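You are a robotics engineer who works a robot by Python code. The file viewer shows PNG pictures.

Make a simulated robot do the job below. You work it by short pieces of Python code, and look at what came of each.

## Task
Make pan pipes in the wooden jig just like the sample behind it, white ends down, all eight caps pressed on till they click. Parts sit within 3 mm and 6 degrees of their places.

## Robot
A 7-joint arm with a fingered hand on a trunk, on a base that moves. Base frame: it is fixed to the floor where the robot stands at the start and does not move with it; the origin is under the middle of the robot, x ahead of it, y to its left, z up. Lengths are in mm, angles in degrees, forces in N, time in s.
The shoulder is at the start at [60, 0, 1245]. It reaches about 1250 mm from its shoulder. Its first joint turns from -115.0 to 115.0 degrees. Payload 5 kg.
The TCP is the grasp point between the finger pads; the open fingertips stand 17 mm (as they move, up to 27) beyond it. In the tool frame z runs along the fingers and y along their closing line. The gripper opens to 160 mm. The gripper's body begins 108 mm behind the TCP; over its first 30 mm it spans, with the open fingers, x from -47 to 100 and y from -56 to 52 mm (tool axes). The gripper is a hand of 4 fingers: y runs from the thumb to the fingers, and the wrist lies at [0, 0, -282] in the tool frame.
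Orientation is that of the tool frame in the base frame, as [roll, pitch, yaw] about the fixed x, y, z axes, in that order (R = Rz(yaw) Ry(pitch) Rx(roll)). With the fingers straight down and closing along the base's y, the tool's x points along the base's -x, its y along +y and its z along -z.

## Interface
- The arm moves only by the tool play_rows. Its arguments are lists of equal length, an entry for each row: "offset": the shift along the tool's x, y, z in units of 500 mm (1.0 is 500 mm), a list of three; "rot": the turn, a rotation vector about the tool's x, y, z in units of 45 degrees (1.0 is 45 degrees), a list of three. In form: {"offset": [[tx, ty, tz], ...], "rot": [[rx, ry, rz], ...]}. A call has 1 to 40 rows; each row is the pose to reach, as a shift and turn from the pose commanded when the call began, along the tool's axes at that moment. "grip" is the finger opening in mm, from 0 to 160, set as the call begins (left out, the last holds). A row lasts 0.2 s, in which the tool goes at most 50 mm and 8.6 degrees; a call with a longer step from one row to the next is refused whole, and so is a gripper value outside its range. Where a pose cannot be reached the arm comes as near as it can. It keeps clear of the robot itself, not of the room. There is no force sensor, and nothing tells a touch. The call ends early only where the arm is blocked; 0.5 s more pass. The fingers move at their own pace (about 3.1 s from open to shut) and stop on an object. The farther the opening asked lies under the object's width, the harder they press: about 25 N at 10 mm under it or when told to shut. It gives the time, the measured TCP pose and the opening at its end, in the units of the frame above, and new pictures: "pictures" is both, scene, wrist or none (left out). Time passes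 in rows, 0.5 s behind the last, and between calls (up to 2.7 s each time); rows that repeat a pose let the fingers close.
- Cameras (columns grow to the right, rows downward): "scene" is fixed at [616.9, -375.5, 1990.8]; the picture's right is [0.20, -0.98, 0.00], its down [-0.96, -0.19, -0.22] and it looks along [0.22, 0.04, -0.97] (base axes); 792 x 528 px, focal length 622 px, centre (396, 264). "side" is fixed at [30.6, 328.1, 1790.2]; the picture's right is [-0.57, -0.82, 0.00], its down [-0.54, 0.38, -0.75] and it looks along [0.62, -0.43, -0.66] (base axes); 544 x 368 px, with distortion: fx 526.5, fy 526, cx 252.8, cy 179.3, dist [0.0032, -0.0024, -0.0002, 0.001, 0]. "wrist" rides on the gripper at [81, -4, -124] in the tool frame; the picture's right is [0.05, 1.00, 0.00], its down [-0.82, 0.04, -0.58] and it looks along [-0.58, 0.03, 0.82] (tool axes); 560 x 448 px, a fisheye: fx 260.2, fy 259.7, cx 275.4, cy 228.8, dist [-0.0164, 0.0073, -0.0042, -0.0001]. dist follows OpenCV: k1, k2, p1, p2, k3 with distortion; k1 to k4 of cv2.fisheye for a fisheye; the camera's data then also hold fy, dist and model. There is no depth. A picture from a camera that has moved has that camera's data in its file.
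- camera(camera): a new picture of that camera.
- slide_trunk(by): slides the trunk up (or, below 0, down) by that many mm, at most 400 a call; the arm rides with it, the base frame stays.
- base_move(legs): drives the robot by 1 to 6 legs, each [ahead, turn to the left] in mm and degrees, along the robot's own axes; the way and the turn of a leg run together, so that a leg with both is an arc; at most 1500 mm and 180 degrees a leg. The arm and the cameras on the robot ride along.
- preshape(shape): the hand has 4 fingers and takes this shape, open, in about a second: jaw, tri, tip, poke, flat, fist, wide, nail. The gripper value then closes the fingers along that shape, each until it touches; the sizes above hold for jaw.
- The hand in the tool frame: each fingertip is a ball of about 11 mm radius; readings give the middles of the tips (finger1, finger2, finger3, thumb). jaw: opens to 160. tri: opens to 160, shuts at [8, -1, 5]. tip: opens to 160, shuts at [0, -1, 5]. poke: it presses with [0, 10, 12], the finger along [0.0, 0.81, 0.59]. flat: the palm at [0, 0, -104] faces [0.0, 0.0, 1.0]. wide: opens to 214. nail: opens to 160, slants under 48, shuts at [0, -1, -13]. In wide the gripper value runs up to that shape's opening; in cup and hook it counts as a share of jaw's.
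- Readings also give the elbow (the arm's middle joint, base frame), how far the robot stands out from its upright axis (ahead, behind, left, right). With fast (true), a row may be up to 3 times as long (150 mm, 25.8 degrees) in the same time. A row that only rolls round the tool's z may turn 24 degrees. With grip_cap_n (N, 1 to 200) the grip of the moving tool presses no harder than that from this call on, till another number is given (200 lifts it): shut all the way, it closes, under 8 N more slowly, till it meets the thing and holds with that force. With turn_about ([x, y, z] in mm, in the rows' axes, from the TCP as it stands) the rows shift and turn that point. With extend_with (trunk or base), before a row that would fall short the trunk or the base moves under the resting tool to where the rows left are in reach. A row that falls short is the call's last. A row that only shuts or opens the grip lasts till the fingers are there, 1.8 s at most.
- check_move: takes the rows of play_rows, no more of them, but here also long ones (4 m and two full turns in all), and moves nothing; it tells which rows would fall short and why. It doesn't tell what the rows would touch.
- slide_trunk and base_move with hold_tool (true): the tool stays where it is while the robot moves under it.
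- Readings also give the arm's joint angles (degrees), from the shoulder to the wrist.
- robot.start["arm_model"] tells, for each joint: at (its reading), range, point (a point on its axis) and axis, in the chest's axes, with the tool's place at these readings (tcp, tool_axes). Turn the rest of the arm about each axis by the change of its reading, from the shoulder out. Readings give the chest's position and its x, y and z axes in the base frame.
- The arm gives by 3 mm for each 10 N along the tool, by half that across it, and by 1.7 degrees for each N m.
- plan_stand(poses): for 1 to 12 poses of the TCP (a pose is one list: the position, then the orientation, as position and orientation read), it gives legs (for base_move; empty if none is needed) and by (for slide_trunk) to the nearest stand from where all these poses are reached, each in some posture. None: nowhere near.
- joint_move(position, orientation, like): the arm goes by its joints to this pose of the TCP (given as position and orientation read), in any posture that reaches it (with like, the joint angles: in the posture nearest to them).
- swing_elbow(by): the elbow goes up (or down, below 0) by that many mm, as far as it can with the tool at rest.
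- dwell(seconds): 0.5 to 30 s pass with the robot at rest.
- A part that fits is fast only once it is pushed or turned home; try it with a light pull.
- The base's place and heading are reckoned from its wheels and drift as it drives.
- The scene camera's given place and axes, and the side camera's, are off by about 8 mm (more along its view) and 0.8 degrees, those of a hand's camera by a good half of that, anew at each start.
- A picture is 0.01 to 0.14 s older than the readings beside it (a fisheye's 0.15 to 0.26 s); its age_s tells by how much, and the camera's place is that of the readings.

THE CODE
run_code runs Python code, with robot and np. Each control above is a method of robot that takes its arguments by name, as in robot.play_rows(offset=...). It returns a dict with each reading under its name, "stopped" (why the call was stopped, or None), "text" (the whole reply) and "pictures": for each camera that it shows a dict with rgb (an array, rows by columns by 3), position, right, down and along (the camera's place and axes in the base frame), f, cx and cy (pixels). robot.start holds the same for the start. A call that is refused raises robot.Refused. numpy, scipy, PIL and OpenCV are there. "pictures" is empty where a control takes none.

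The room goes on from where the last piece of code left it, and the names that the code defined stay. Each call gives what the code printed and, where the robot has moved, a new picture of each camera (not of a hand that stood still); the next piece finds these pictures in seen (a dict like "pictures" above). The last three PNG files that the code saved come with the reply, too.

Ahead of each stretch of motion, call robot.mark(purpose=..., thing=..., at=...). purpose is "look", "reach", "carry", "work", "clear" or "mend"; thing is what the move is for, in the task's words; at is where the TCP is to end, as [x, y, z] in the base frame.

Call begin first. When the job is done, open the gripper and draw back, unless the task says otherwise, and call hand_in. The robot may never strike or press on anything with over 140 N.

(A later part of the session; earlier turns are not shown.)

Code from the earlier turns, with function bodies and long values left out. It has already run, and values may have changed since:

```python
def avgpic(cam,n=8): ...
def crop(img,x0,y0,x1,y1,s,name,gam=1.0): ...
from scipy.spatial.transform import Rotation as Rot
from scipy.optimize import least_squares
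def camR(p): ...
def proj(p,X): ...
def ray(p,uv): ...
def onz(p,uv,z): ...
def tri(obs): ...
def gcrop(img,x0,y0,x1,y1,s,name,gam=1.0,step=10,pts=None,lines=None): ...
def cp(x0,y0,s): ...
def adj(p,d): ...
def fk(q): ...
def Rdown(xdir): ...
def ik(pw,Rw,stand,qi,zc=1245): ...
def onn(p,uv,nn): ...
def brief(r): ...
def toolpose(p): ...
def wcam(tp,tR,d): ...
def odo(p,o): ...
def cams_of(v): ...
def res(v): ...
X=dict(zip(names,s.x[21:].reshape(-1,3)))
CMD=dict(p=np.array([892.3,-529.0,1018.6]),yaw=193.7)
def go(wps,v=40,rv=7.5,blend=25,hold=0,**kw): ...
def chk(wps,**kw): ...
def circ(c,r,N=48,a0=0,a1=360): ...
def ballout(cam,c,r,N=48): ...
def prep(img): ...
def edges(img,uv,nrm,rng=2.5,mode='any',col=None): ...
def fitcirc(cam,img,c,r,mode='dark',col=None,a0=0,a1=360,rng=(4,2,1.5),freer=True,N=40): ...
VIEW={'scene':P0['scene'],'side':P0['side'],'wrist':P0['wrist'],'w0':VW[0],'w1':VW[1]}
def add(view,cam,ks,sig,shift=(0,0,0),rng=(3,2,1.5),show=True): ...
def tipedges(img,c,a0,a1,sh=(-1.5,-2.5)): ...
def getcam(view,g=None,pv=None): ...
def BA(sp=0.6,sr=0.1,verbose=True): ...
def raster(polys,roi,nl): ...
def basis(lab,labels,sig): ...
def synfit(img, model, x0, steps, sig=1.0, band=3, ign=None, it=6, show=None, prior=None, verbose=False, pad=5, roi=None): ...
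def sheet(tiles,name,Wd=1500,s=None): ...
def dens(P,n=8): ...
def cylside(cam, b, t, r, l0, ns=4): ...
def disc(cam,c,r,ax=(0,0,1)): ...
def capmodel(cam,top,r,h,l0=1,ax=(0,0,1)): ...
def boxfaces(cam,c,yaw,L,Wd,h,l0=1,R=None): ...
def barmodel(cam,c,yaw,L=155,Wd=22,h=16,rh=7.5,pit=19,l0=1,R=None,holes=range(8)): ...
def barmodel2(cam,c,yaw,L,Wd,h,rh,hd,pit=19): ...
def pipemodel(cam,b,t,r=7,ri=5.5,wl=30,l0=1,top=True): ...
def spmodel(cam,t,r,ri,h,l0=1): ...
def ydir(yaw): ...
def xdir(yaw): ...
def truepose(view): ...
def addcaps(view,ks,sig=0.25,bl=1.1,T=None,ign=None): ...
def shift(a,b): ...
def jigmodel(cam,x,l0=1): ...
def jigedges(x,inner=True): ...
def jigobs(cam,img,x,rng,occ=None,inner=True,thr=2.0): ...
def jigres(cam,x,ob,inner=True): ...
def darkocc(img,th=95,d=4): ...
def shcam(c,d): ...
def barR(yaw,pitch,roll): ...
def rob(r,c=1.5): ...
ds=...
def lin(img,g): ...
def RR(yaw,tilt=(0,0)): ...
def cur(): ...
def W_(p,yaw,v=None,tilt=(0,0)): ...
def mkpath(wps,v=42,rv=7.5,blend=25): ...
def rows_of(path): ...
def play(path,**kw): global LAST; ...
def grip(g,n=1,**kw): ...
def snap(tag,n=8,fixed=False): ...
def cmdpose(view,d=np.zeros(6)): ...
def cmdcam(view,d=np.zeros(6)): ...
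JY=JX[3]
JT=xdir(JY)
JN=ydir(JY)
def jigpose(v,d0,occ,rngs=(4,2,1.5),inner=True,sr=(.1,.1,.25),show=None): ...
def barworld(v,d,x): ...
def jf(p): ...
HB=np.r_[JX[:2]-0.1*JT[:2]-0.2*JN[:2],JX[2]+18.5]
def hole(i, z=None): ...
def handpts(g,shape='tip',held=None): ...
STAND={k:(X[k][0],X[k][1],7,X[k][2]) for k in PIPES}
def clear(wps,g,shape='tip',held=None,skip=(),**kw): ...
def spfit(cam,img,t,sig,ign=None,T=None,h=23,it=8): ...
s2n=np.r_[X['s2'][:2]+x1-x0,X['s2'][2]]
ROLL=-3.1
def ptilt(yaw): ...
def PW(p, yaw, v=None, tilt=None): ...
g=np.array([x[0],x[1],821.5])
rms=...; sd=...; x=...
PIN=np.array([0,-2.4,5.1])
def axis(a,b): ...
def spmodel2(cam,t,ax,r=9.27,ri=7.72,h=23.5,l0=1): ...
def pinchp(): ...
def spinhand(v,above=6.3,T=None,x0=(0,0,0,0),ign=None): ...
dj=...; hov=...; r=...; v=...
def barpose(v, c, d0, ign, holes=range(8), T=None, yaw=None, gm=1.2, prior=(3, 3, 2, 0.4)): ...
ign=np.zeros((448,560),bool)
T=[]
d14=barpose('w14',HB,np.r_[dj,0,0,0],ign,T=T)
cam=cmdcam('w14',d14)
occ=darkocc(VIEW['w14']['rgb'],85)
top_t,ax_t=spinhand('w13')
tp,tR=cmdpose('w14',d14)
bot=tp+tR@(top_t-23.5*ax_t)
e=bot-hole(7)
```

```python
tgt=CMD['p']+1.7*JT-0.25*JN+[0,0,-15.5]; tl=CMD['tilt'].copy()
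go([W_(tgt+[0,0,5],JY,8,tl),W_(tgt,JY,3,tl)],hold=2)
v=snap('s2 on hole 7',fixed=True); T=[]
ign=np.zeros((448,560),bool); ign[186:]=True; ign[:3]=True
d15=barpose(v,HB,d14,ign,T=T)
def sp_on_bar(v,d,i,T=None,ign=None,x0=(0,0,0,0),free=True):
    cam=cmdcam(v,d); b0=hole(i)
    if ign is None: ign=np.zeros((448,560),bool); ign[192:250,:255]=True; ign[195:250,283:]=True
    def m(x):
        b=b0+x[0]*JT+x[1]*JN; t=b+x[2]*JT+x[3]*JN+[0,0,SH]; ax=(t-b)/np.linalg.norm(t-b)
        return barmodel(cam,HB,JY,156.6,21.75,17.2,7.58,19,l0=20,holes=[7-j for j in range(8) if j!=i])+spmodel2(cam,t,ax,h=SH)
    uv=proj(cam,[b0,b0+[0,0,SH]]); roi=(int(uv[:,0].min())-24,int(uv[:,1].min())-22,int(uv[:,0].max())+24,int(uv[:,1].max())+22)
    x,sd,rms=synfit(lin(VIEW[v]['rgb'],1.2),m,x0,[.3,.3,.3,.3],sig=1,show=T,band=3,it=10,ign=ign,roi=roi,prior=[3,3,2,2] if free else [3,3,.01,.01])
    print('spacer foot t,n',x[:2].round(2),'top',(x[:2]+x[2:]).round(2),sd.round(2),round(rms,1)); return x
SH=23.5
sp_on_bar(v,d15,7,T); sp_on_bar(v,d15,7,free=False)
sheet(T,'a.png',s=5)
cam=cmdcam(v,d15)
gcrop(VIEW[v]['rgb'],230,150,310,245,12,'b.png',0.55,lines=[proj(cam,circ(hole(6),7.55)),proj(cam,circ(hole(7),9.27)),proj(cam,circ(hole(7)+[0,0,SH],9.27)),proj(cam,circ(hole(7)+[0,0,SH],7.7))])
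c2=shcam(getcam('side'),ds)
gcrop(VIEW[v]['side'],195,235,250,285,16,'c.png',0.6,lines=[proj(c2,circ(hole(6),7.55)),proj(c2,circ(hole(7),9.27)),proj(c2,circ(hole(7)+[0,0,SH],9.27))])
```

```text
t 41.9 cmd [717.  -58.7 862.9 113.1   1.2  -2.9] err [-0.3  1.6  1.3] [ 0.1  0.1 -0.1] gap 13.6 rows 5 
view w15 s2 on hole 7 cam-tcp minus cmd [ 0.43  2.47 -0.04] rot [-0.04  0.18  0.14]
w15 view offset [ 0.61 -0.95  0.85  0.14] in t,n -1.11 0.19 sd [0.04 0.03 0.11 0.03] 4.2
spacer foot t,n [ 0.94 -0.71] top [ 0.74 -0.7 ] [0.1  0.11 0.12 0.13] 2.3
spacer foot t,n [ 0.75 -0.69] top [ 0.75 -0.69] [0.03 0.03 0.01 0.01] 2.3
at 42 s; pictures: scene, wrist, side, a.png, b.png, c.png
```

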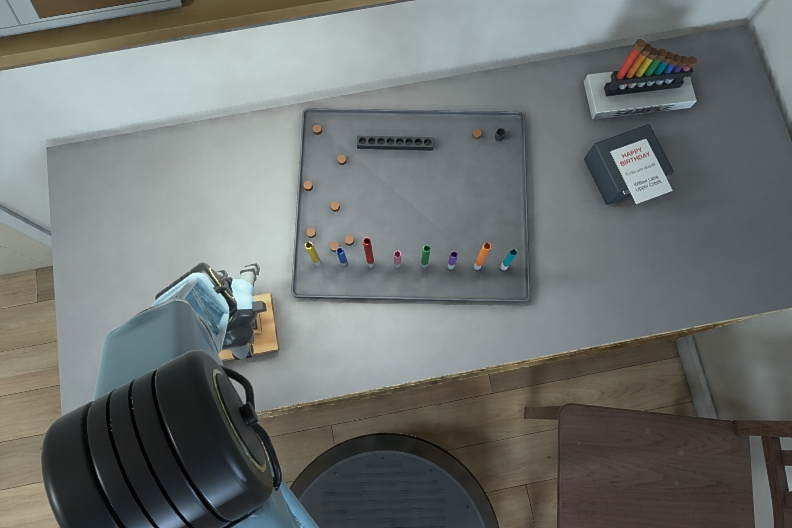

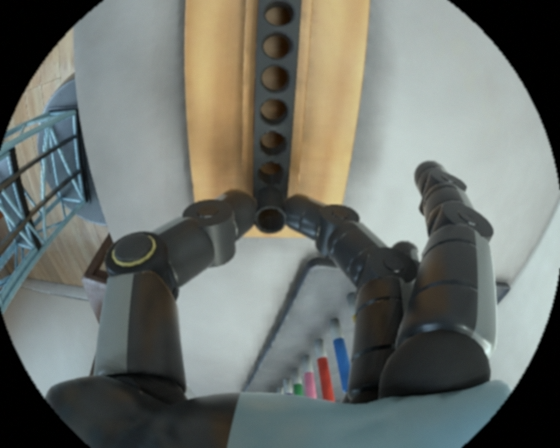

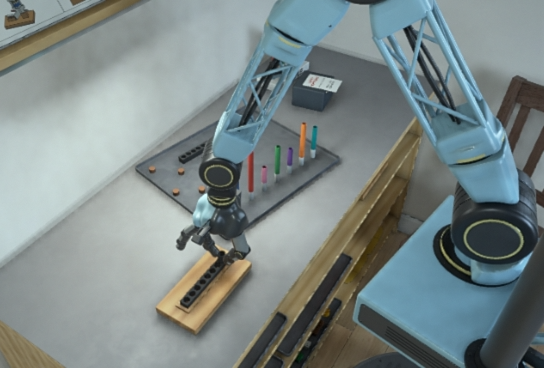

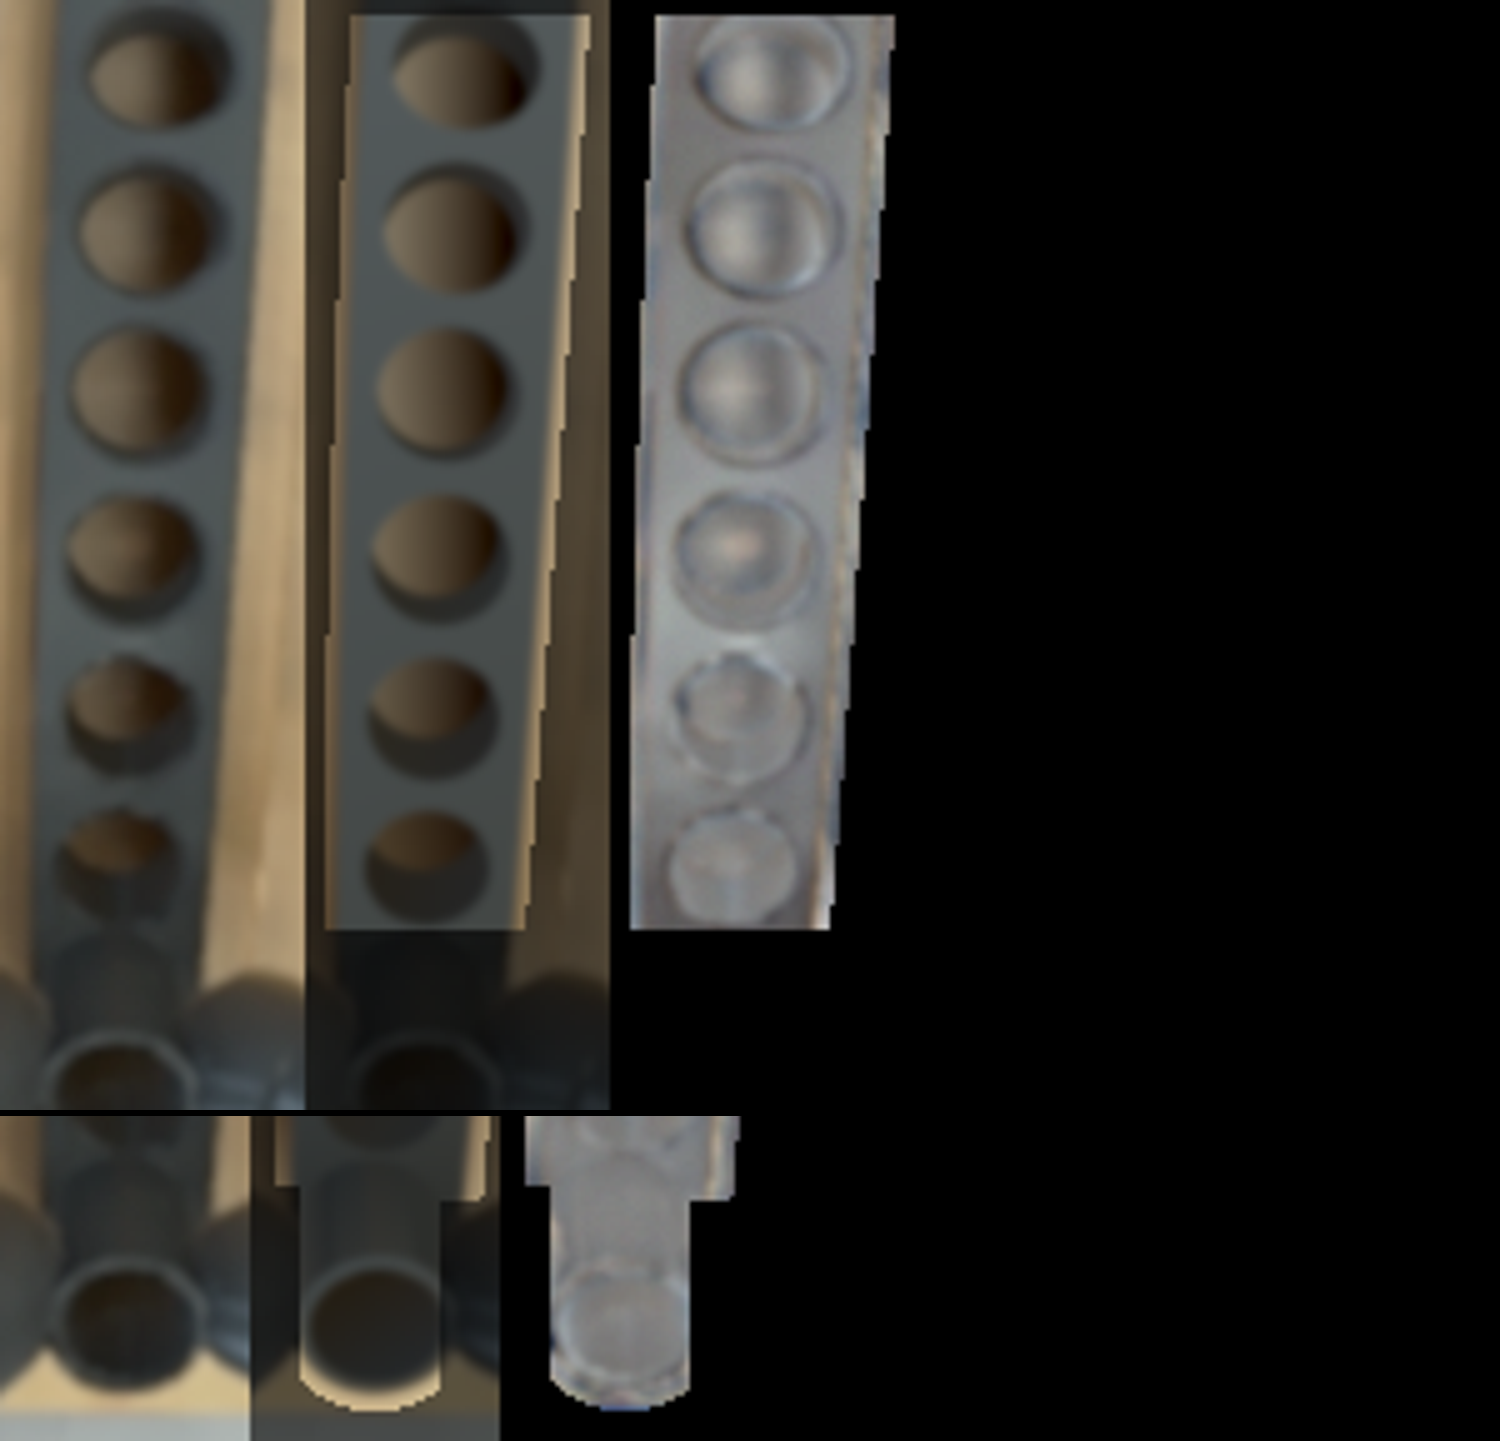

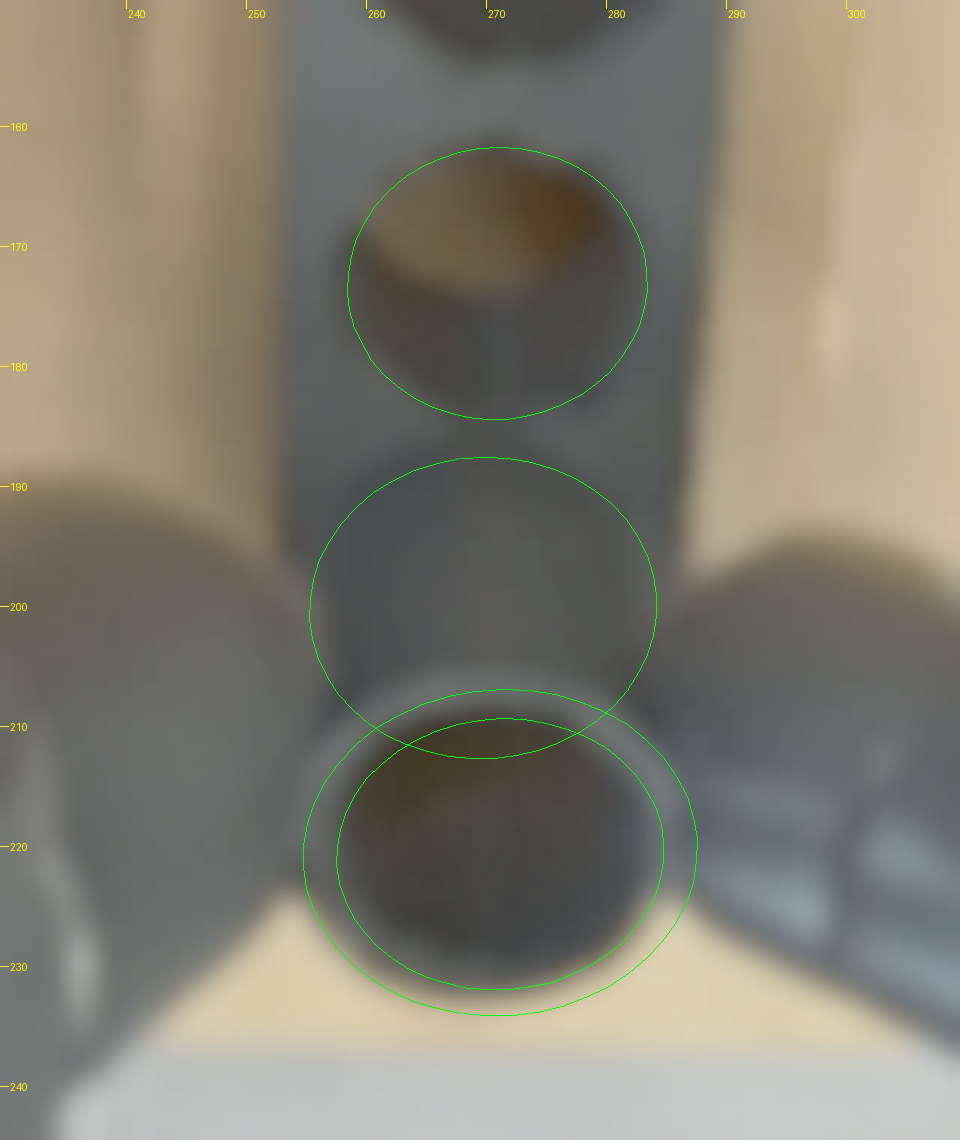

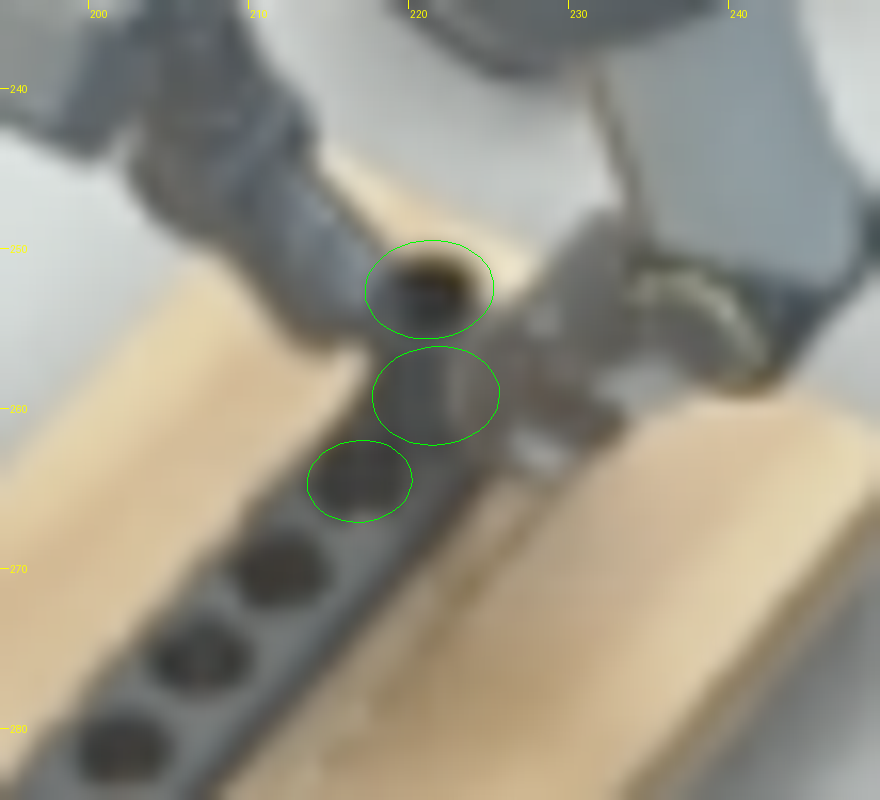

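```python
tgt=CMD['p']-0.85*JT+0.7*JN
play(np.array([W_(tgt,JY,3,tl)[0]]*3))
v=snap('s2 nudged'); T=[]
ign=np.zeros((448,560),bool); ign[186:]=True; ign[:3]=True
d16=barpose(v,HB,d15,ign)
sp_on_bar(v,d16,7,T); sp_on_bar(v,d16,7,free=False)
cam=cmdcam(v,d16)
gcrop(VIEW[v]['rgb'],230,150,310,245,12,'b.png',0.55,lines=[proj(cam,circ(hole(6),7.55)),proj(cam,circ(hole(7),9.27)),proj(cam,circ(hole(7)+[0,0,SH],9.27)),proj(cam,circ(hole(7)+[0,0,SH],7.7))])
```

```text
t 42.6 cmd [718.  -59.2 862.9 113.1   1.2  -2.9] err [-0.3  1.6  1.9] [ 0.1  0.1 -0.1] gap 13.6 rows 3 
view w16 s2 nudged cam-tcp minus cmd [-0.81  1.89 -0.86] rot [0.   0.27 0.17]
w16 view offset [ 0.61 -0.91  1.12  0.05] in t,n -1.08 0.2 sd [0.04 0.03 0.11 0.03] 4.0
spacer foot t,n [-0.06 -0.05] top [-0.16 -0.03] [0.11 0.15 0.12 0.17] 2.4
spacer foot t,n [-0.14 -0.03] top [-0.14 -0.03] [0.03 0.04 0.01 0.01] 2.4
at 43 s; pictures: scene, wrist, side, b.png
```

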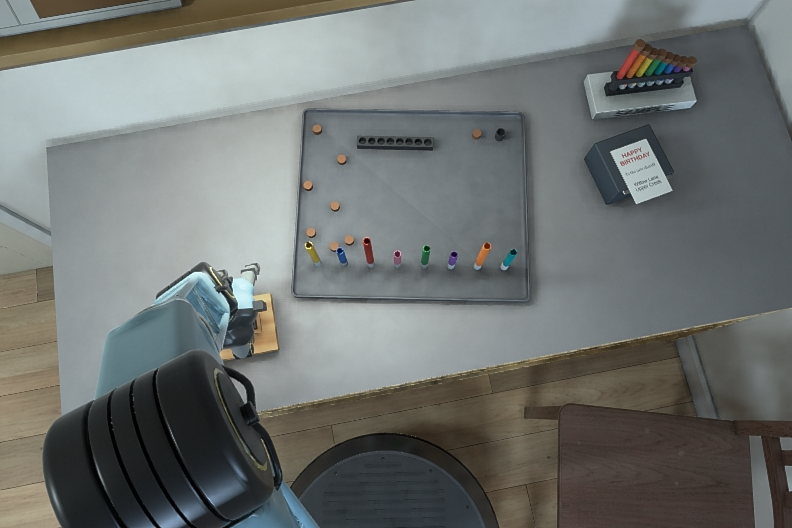

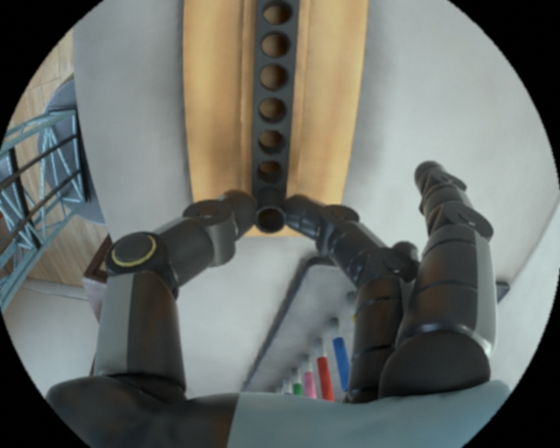

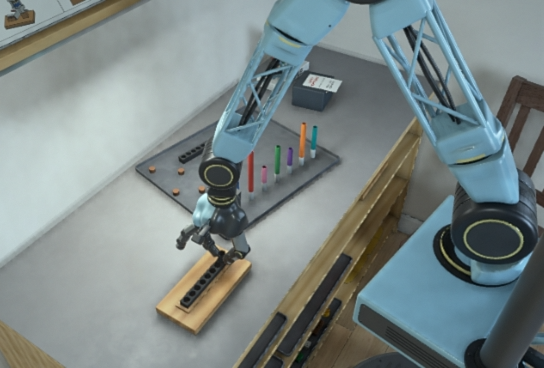

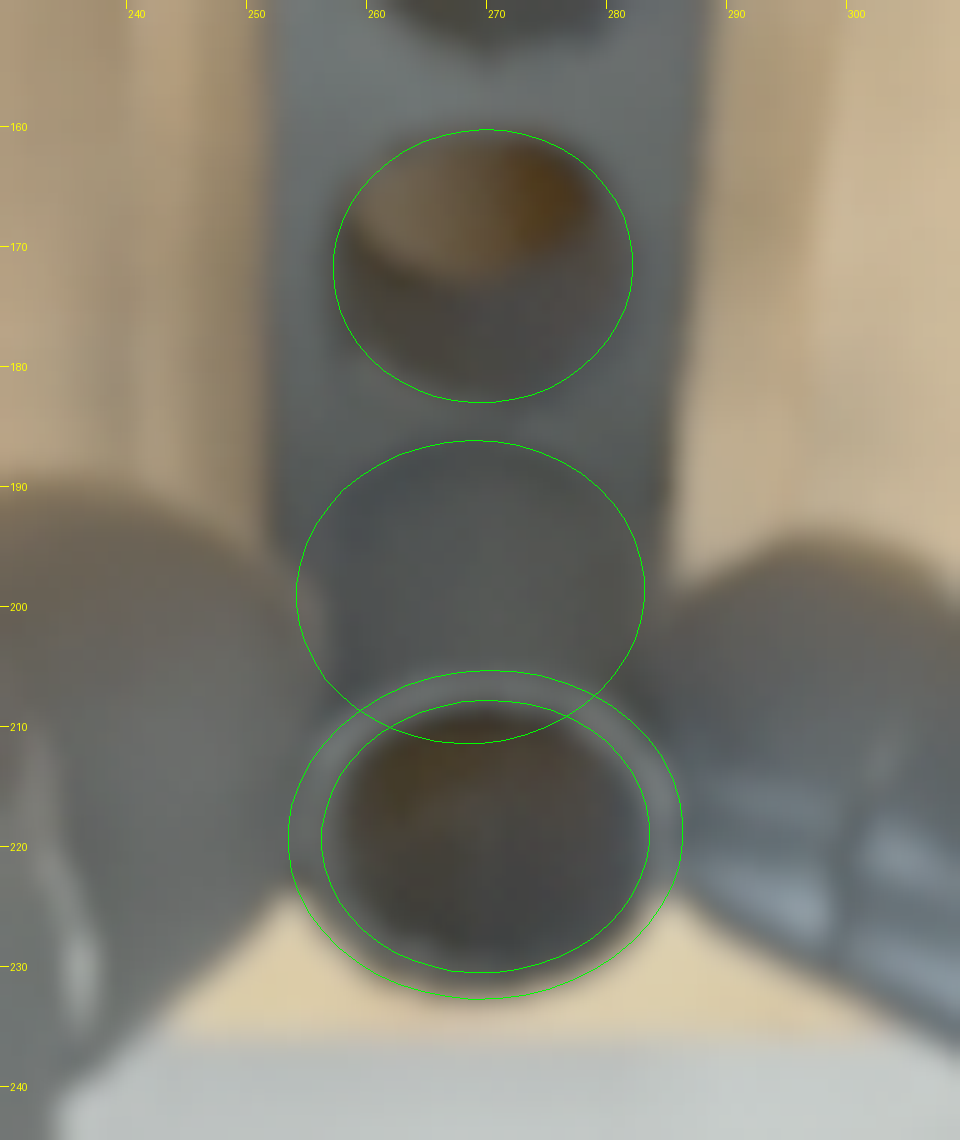

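```python
robot.mark(purpose='clear',thing='spacer',at=CMD['p'].tolist())
r=grip(30,3); print(r['fingertips'])
v=snap('s2 released',fixed=True); T=[]
ign=np.zeros((448,560),bool); ign[183:]=True; ign[:3]=True
d17=barpose(v,HB,d16,ign)
ig2=np.zeros((448,560),bool); ig2[186:250,:249]=True; ig2[190:250,291:]=True
sp_on_bar(v,d17,7,T,ig2); sp_on_bar(v,d17,7,None,ig2,free=False)
cam=cmdcam(v,d17)
gcrop(VIEW[v]['rgb'],230,150,310,245,12,'b.png',0.55,lines=[proj(cam,circ(hole(6),7.55)),proj(cam,circ(hole(7),9.27)),proj(cam,circ(hole(7)+[0,0,SH],9.27)),proj(cam,circ(hole(7)+[0,0,SH],7.7))])
```

```text
t 44.4 cmd [718.  -59.2 862.9 113.1   1.2  -2.9] err [-0.2  1.6  1.7] [ 0.1  0.1 -0.1] gap 31.5 rows 3 
[[29.5, 124.0, -14.4], [-0.4, 26.4, 6.0], [-30.9, 123.9, -14.8], [0.3, -28.4, 4.2]]
view w17 s2 released cam-tcp minus cmd [-0.77  1.79 -1.04] rot [0.01 0.25 0.16]
w17 view offset [ 0.71 -0.84  0.77  0.1 ] in t,n -1.05 0.33 sd [0.04 0.02 0.09 0.03] 3.8
spacer foot t,n [0.16 0.07] top [0.01 0.15] [0.1  0.09 0.12 0.1 ] 3.3
spacer foot t,n [0.04 0.13] top [0.03 0.14] [0.03 0.03 0.01 0.01] 3.3
at 44 s; pictures: scene, wrist, side, b.png
```

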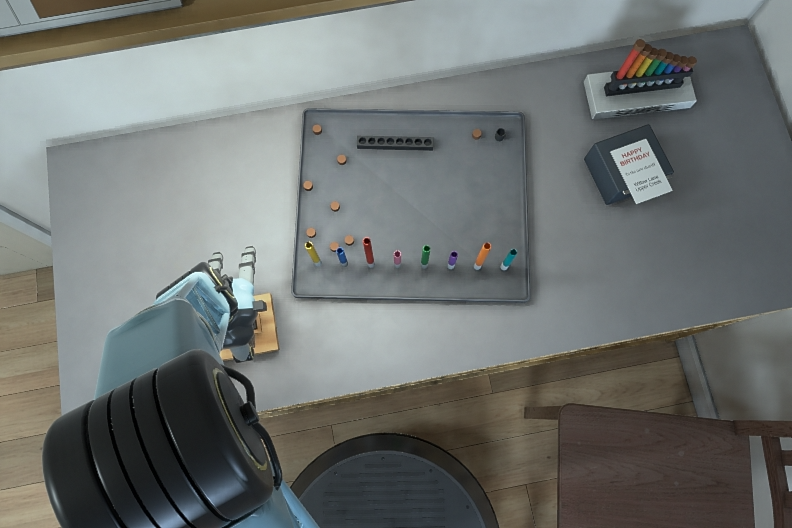

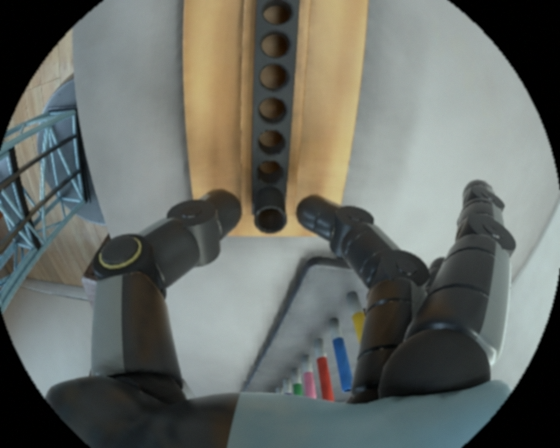

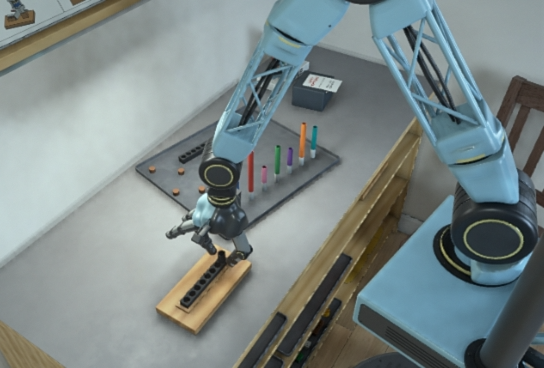

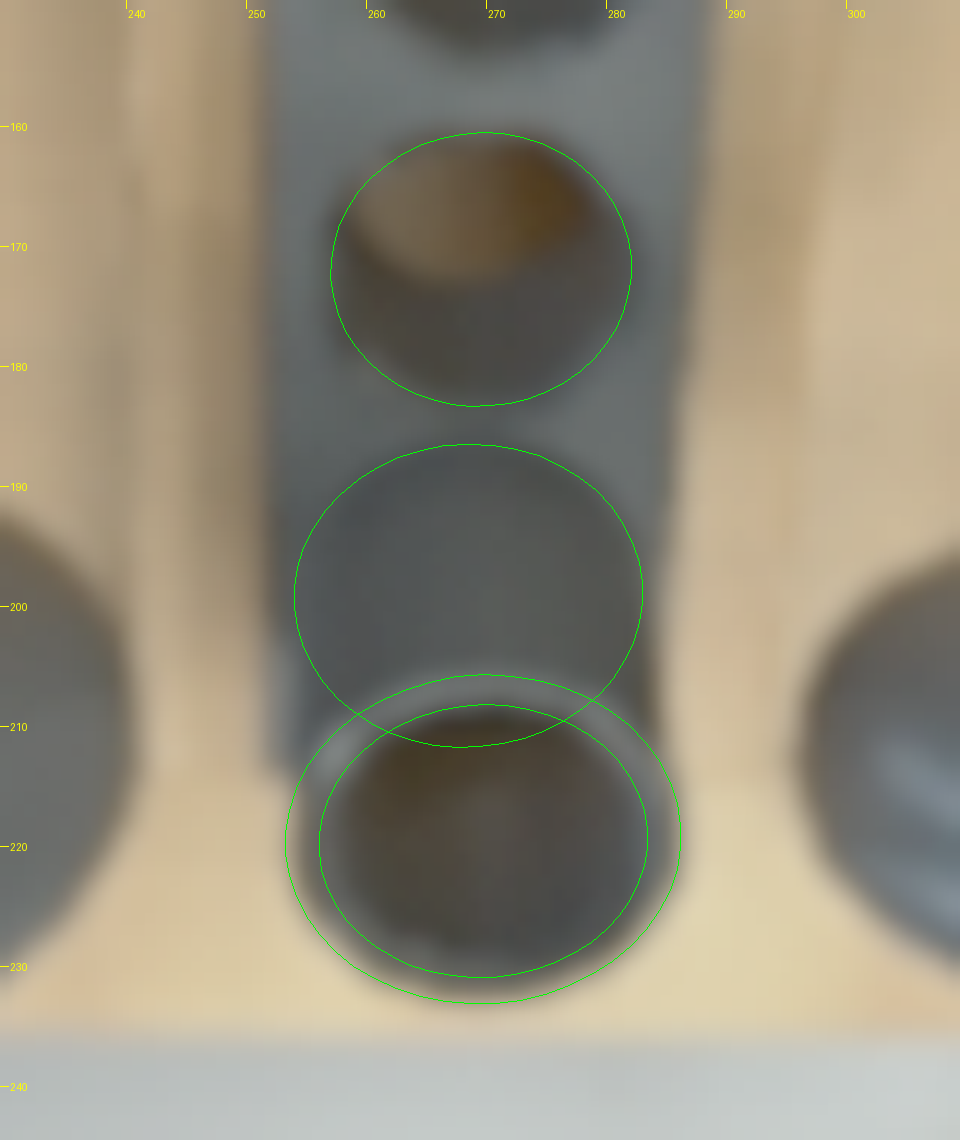

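```python
STAND.pop('s1'); STAND['sp7']=(*hole(7)[:2],9.3,HB[2]+SH)
s1=X['s1'].copy()
wp=[W_(CMD['p']+[0,0,45],JY,30,CMD['tilt']),PW([850,-150,1000],JY),PW([1040,-280,985],130),PW([s1[0]-15,s1[1]+10,880],150),PW([s1[0],s1[1],848],150,20)]
if clear(wp,30,blend=50,skip=['sp7'])>12:
    robot.mark(purpose='reach',thing='spacer',at=[s1[0],s1[1],826])
    r=go(wp,blend=50,hold=2)
    v=snap('over s1'); cam=cmdcam(v); T=[]
    gcrop(VIEW[v]['rgb'],190,120,370,300,6,'a.png',0.6,lines=[proj(cam,circ(s1,9.3)),proj(cam,circ(s1-[0,0,23],9.3))])
    ign=np.zeros((448,560),bool); ign[186:250,:245]=True; ign[190:250,294:]=True
    x,sd,rms=synfit(lin(VIEW[v]['rgb'],1.3),lambda x:spmodel(cam,[x[0],x[1],s1[2]],9.27,7.72,23.5),s1[:2],[.3,.3],sig=1,show=T,band=3,it=12,ign=ign); print(x.round(2),sd.round(2),rms)
    sheet(T,'b.png',s=5)
```

```text
clearance {'red': 22, 'wall': 24, 'yellow': 40, 'shelf': 42}
t 49.2 cmd [1206.6 -451.6  853.2  150.     2.7   -1.5] err [-1.3  2.3 -0.6] [ 0.1  0.2 -0.4] gap 31.6 rows 23 
view w18 over s1 cam-tcp minus cmd [-0.29  1.74 -1.58] rot [ 0.05  0.09 -0.3 ]
[1205.33 -455.7 ] [0.06 0.05] 1.7676897532515785
at 49 s; pictures: scene, wrist, side, a.png, b.png
```

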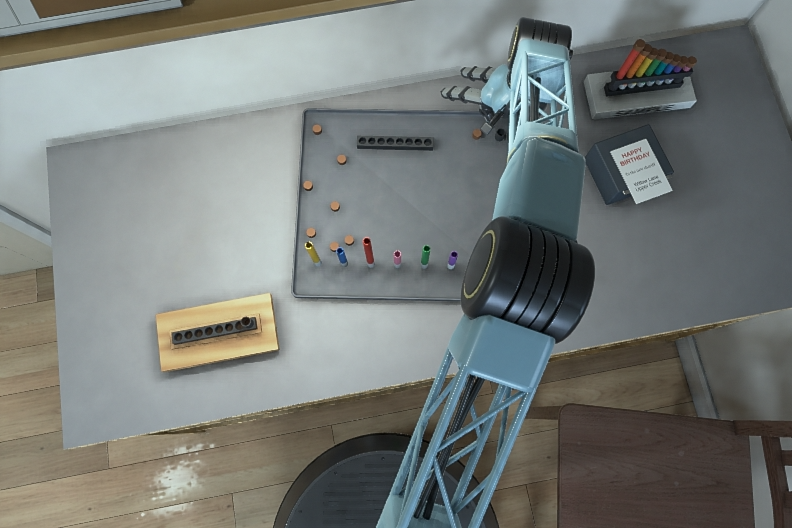

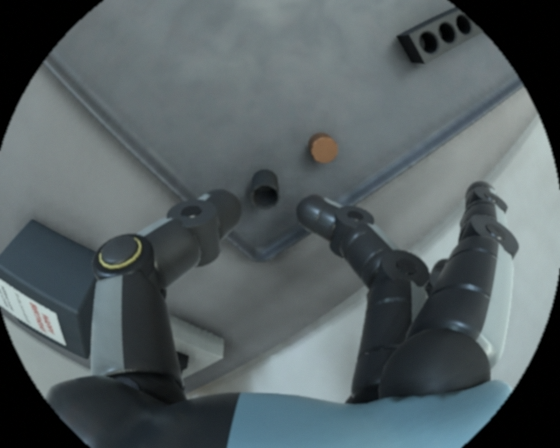

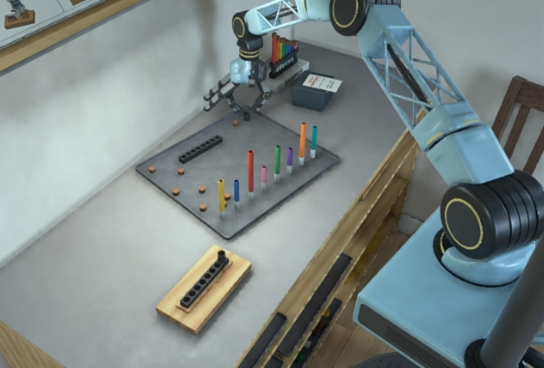

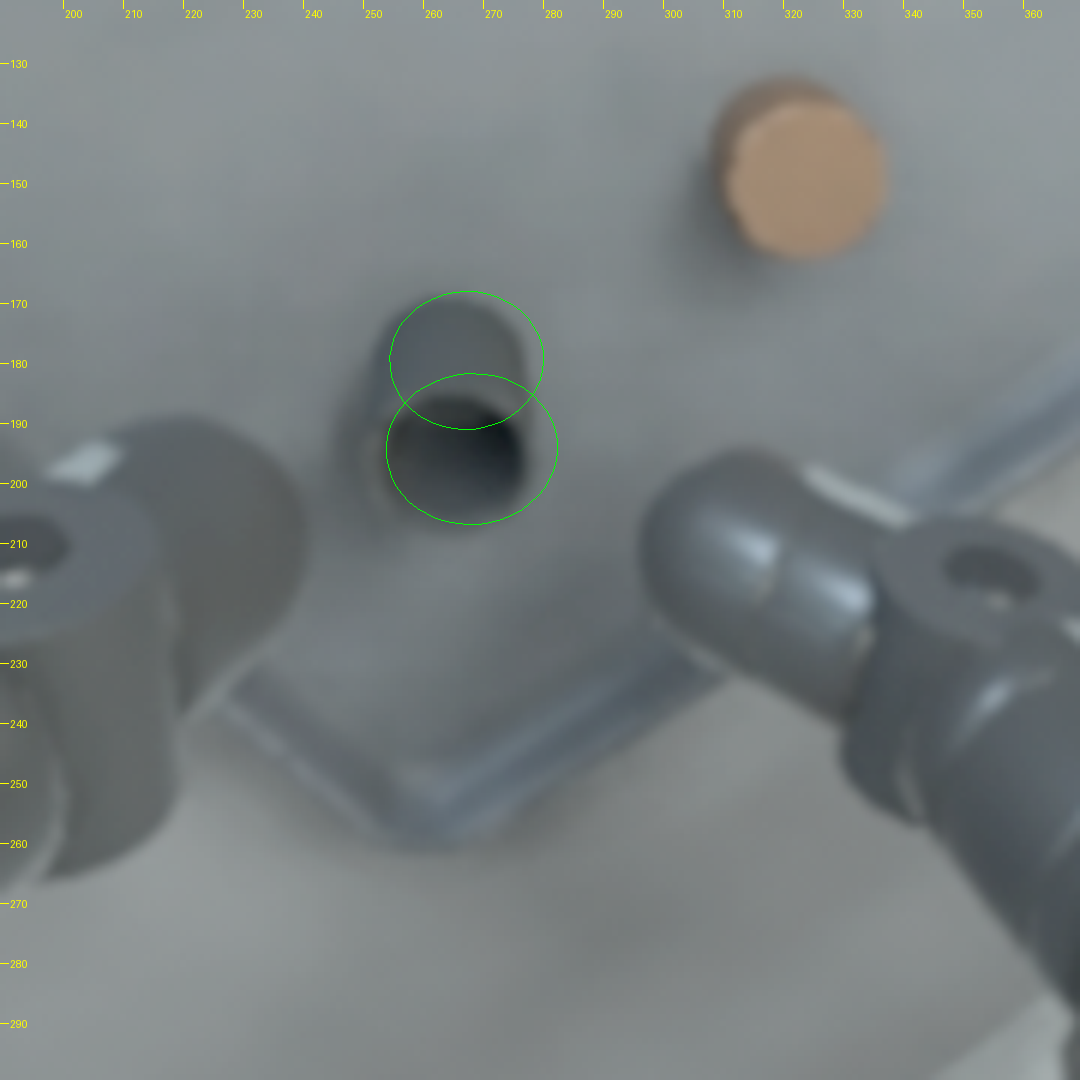

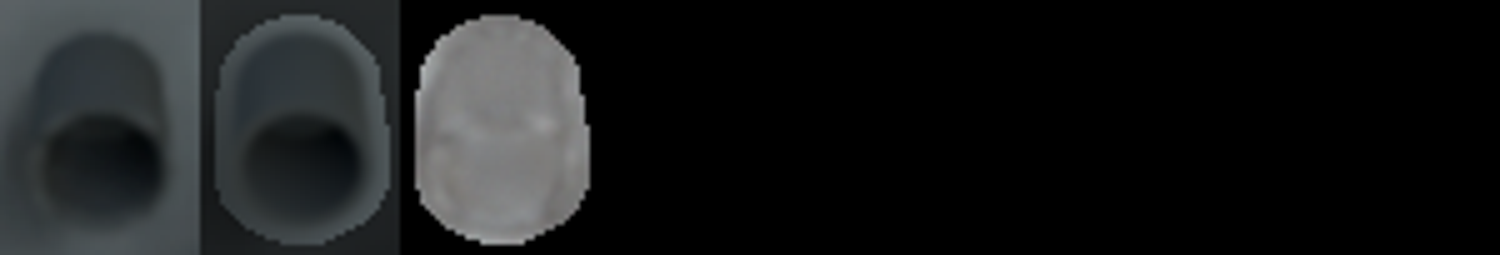

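```python
g=np.array([x[0],x[1],821.5])-0.4*xdir(150)
go([PW(g+[0,0,14],150,16),PW(g,150,8)],hold=1)
v=snap('at s1'); cam=cmdcam(v); T=[]
ign=np.zeros((448,560),bool); ign[186:250,:245]=True; ign[186:250,294:]=True
x,sd,rms=synfit(lin(VIEW[v]['rgb'],1.3),lambda x:spmodel(cam,[x[0],x[1],s1[2]],9.27,7.72,23.5),g[:2],[.3,.3],sig=1,show=T,band=3,it=12,ign=ign); e=Rdown(150).T@np.r_[x-g[:2],0]; print('offset in tool',e.round(2),rms)
assert abs(e[0]-0.4)<1.0 and abs(e[1])<1.8
r=grip(0,3); v=snap('grip s1'); top_t,ax_t=spinhand(v,T=T)
assert 12<r['finger_gap']<20
h0=hole(0); dj=np.array([0.9,-0.9,0.9]); tl=ptilt(JY)
bt=top_t-SH*ax_t; hov=h0+[0,0,4]-RR(JY,tl)@bt-dj
wp=[W_(CMD['p']+[0,0,45],150,25,CMD['tilt']),PW([1040,-270,990],130),PW([850,-130,1003],JY),W_(hov+[8,-8,55],JY,None,tl),W_(hov+[0,0,10],JY,16,tl),W_(hov,JY,6,tl)]
assert clear(wp,18,blend=50)>12
robot.mark(purpose='carry',thing='spacer',at=(hov-[0,0,4]).tolist())
r=go(wp,blend=50,hold=2); v=snap('s1 over hole 0',fixed=True); spinhand(v,T=T)
gcrop(VIEW[v]['rgb'],170,130,370,380,5,'a.png',0.6,lines=[proj(cmdcam(v,np.r_[dj,0,0,0]),circ(hole(i),7.55)) for i in range(7)])
sheet(T,'b.png',s=5)
```

```text
t 50.2 cmd [1206.7 -454.1  826.7  150.     2.7   -1.5] err [-1.1  2.   0.9] [ 0.1  0.2 -0.4] gap 31.6 rows 4 
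view w19 at s1 cam-tcp minus cmd [-1.11 -0.58 -1.59] rot [ 0.04  0.02 -0.4 ]
offset in tool [2.33 0.58 0.  ] 1.8870593402252822
Traceback (most recent call last):
  File "code43", line 7, in <module>
    assert abs(e[0]-0.4)<1.0 and abs(e[1])<1.8
           ^^^^^^^^^^^^^^^^^^^^^^^^^^^^^^^^^^^
AssertionError
at 50 s; pictures: scene, wrist, side
```

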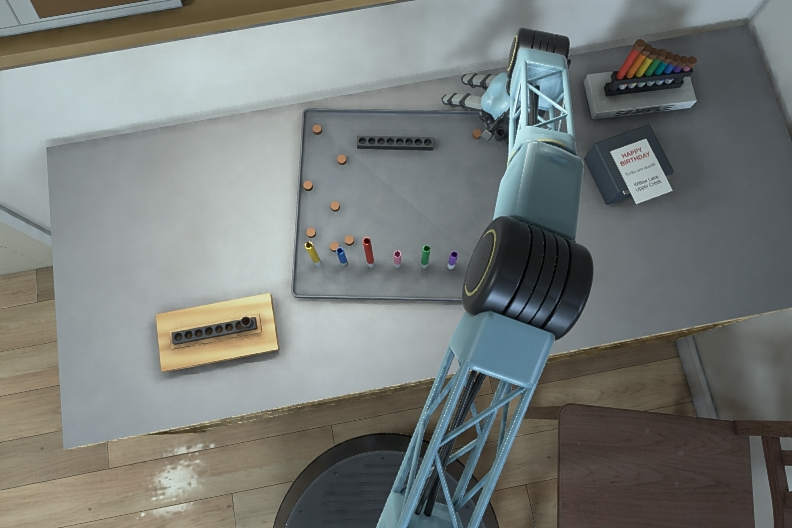

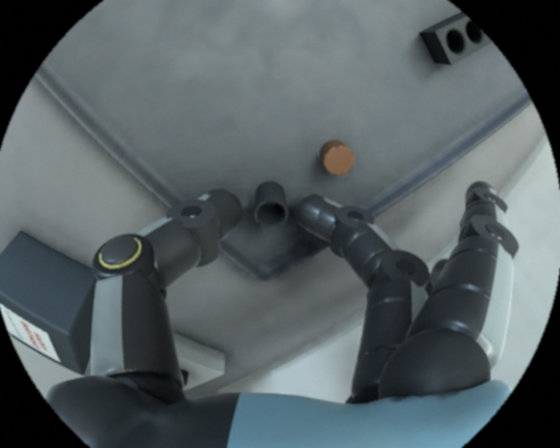

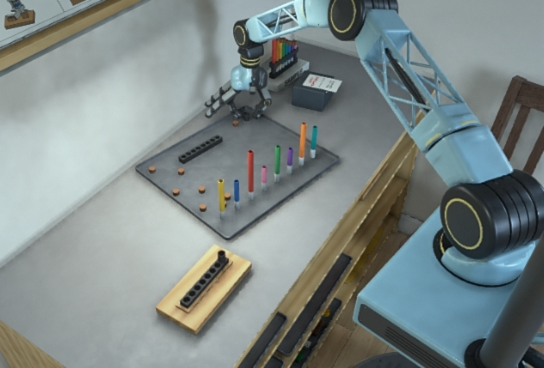

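```python
def feats(v,d=np.zeros(6)):
    cam=cmdcam(v,d); img=VIEW[v]['rgb']; F={}
    ign=np.zeros((448,560),bool); ign[186:250,:245]=True; ign[190:250,294:]=True
    x,_,_=synfit(lin(img,1.3),lambda x:spmodel(cam,[x[0],x[1],s1[2]],9.27,7.72,23.5),[1205,-455],[.3,.3],sig=1,band=3,it=12,ign=ign); F['s1']=proj(cam,[x[0],x[1],s1[2]])[0]
    x,_,_=synfit(lin(img,1.3),lambda x:capmodel(cam,[x[0],x[1],817],8.7,12.3),X['c8'][:2],[.3,.3],sig=1,band=2,it=12); F['c8']=proj(cam,[x[0],x[1],817])[0]
    for k in('A7','A6'): F[k]=fitcirc(cam,img,X[k],7.5,'dark')['uv']
    return F
for v in('w18','w19'):
    F=feats(v); ks=list(F)
    s=least_squares(lambda d:np.r_[((proj(cmdcam(v,d),[X[k] for k in ks])-[F[k] for k in ks])/.3).ravel(),d/[5,5,5,.1,.1,.3]],np.zeros(6)); print(v,s.x.round(2),s.fun[:8].round(1))
r=robot.dwell(seconds=0.5); LAST=r; v=snap('at s1 rest'); F=feats(v)
s=least_squares(lambda d:np.r_[((proj(cmdcam(v,d),[X[k] for k in ks])-[F[k] for k in ks])/.3).ravel(),d/[5,5,5,.1,.1,.3]],np.zeros(6)); print(v,s.x.round(2),s.fun[:8].round(1))
```

```text
w18 [ 1.3   1.36 -2.66  0.01  0.03  0.02] [ 1.6  0.4 -2.2 -0.6  0.6 -0.1  0.2  0.1]
w19 [ 1.47  0.41 -0.18  0.05  0.05  0.08] [ 2.2  0.4 -3.2 -0.7  0.1  0.3  1.1 -0.3]
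view w20 at s1 rest cam-tcp minus cmd [-1.03 -0.71 -1.33] rot [ 0.03 -0.01 -0.4 ]
w20 [ 1.68  0.5  -0.9   0.03  0.05  0.11] [ 2.   0.6 -2.8 -0.9  0.2  0.2  0.9 -0.1]
at 51 s; pictures: scene, wrist, side
```

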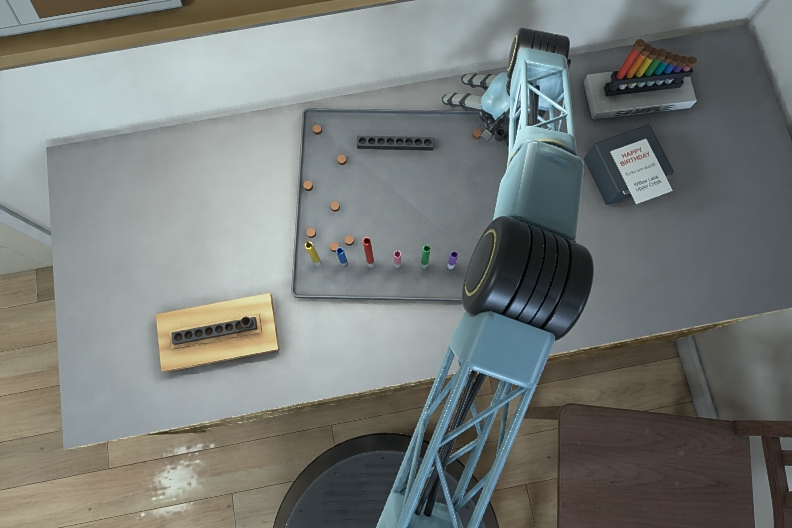

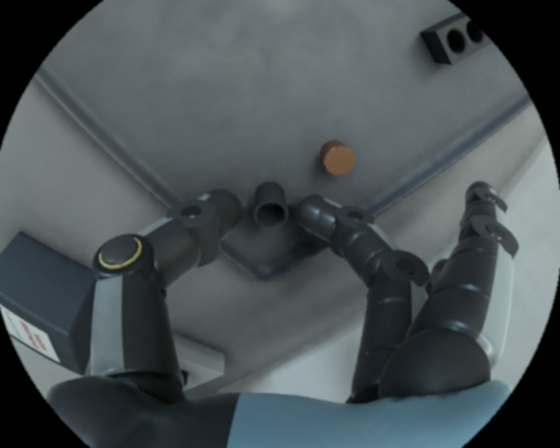

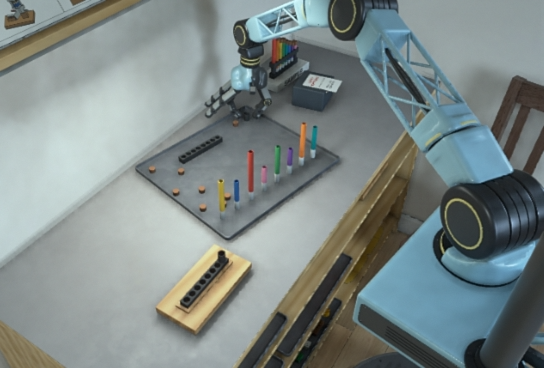

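```python
cam=cmdcam('w20',np.array([0,0,-0.9,0,0,0])); P=onz(cam,F['s1'],s1[2])[0]; e=Rdown(150).T@(P-pinchp()); print(e.round(2))
q=cur(); q[:3]+=(e[0]-0.3)*xdir(150)+e[1]*ydir(150)
play(np.array([q]))
r=grip(0,3); T=[]; v=snap('grip s1'); top_t,ax_t=spinhand(v,above=7.2,T=T)
assert 12<r['finger_gap']<20
h0=hole(0); dj=np.array([0.9,-0.9,0.9]); tl=ptilt(JY)
bt=top_t-SH*ax_t; hov=h0+[0,0,3]-RR(JY,tl)@bt-dj
wp=[W_(CMD['p']+[0,0,45],150,25,CMD['tilt']),PW([1040,-270,990],130),PW([850,-130,1003],JY),W_(hov+[8,-8,55],JY,None,tl),W_(hov+[0,0,10],JY,16,tl),W_(hov,JY,6,tl)]
assert clear(wp,18,blend=50)>12
robot.mark(purpose='carry',thing='spacer',at=(hov-[0,0,3]).tolist())
r=go(wp,blend=50,hold=2); v=snap('s1 over hole 0',fixed=True); spinhand(v,above=7.2,T=T)
gcrop(VIEW[v]['rgb'],170,130,370,380,5,'a.png',0.6,lines=[proj(cmdcam(v,np.r_[dj,0,0,0]),circ(hole(i),7.55)) for i in range(7)])
sheet(T,'b.png',s=5)
```

```text
[ 2.63  0.42 -6.31]
t 51.3 cmd [1204.9 -452.5  826.7  150.     2.7   -1.5] err [0.8 1.9 1.1] [ 0.1  0.2 -0.4] gap 31.6 rows 1 
t 53.4 cmd [1204.9 -452.5  826.7  150.     2.7   -1.5] err [0.7 1.8 0.9] [ 0.1  0.2 -0.4] gap 14.7 rows 3 
view w21 grip s1 cam-tcp minus cmd [-0.1   0.15 -1.95] rot [ 0.08  0.05 -0.26]
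top [-0.95  0.47 -7.2 ] bottom [-0.77  0.36 16.3 ] [0.04 0.04 0.14 0.16] 1.0
clearance {'wall': 26, 'red': 32, 'shelf': 35, 'yellow': 49}
t 59.1 cmd [665.7  62.8 866.2 113.1   1.2  -2.9] err [1.4 3.1 1. ] [ 0.  -0.1 -0.3] gap 14.6 rows 28 
view w22 s1 over hole 0 cam-tcp minus cmd [ 0.84  2.13 -1.53] rot [-0.06  0.07 -0.15]
top [-0.95  1.13 -7.2 ] bottom [-1.38  0.7  16.29] [0.05 0.08 0.46 0.5 ] 1.7
at 59 s; pictures: scene, wrist, side, a.png, b.png
```

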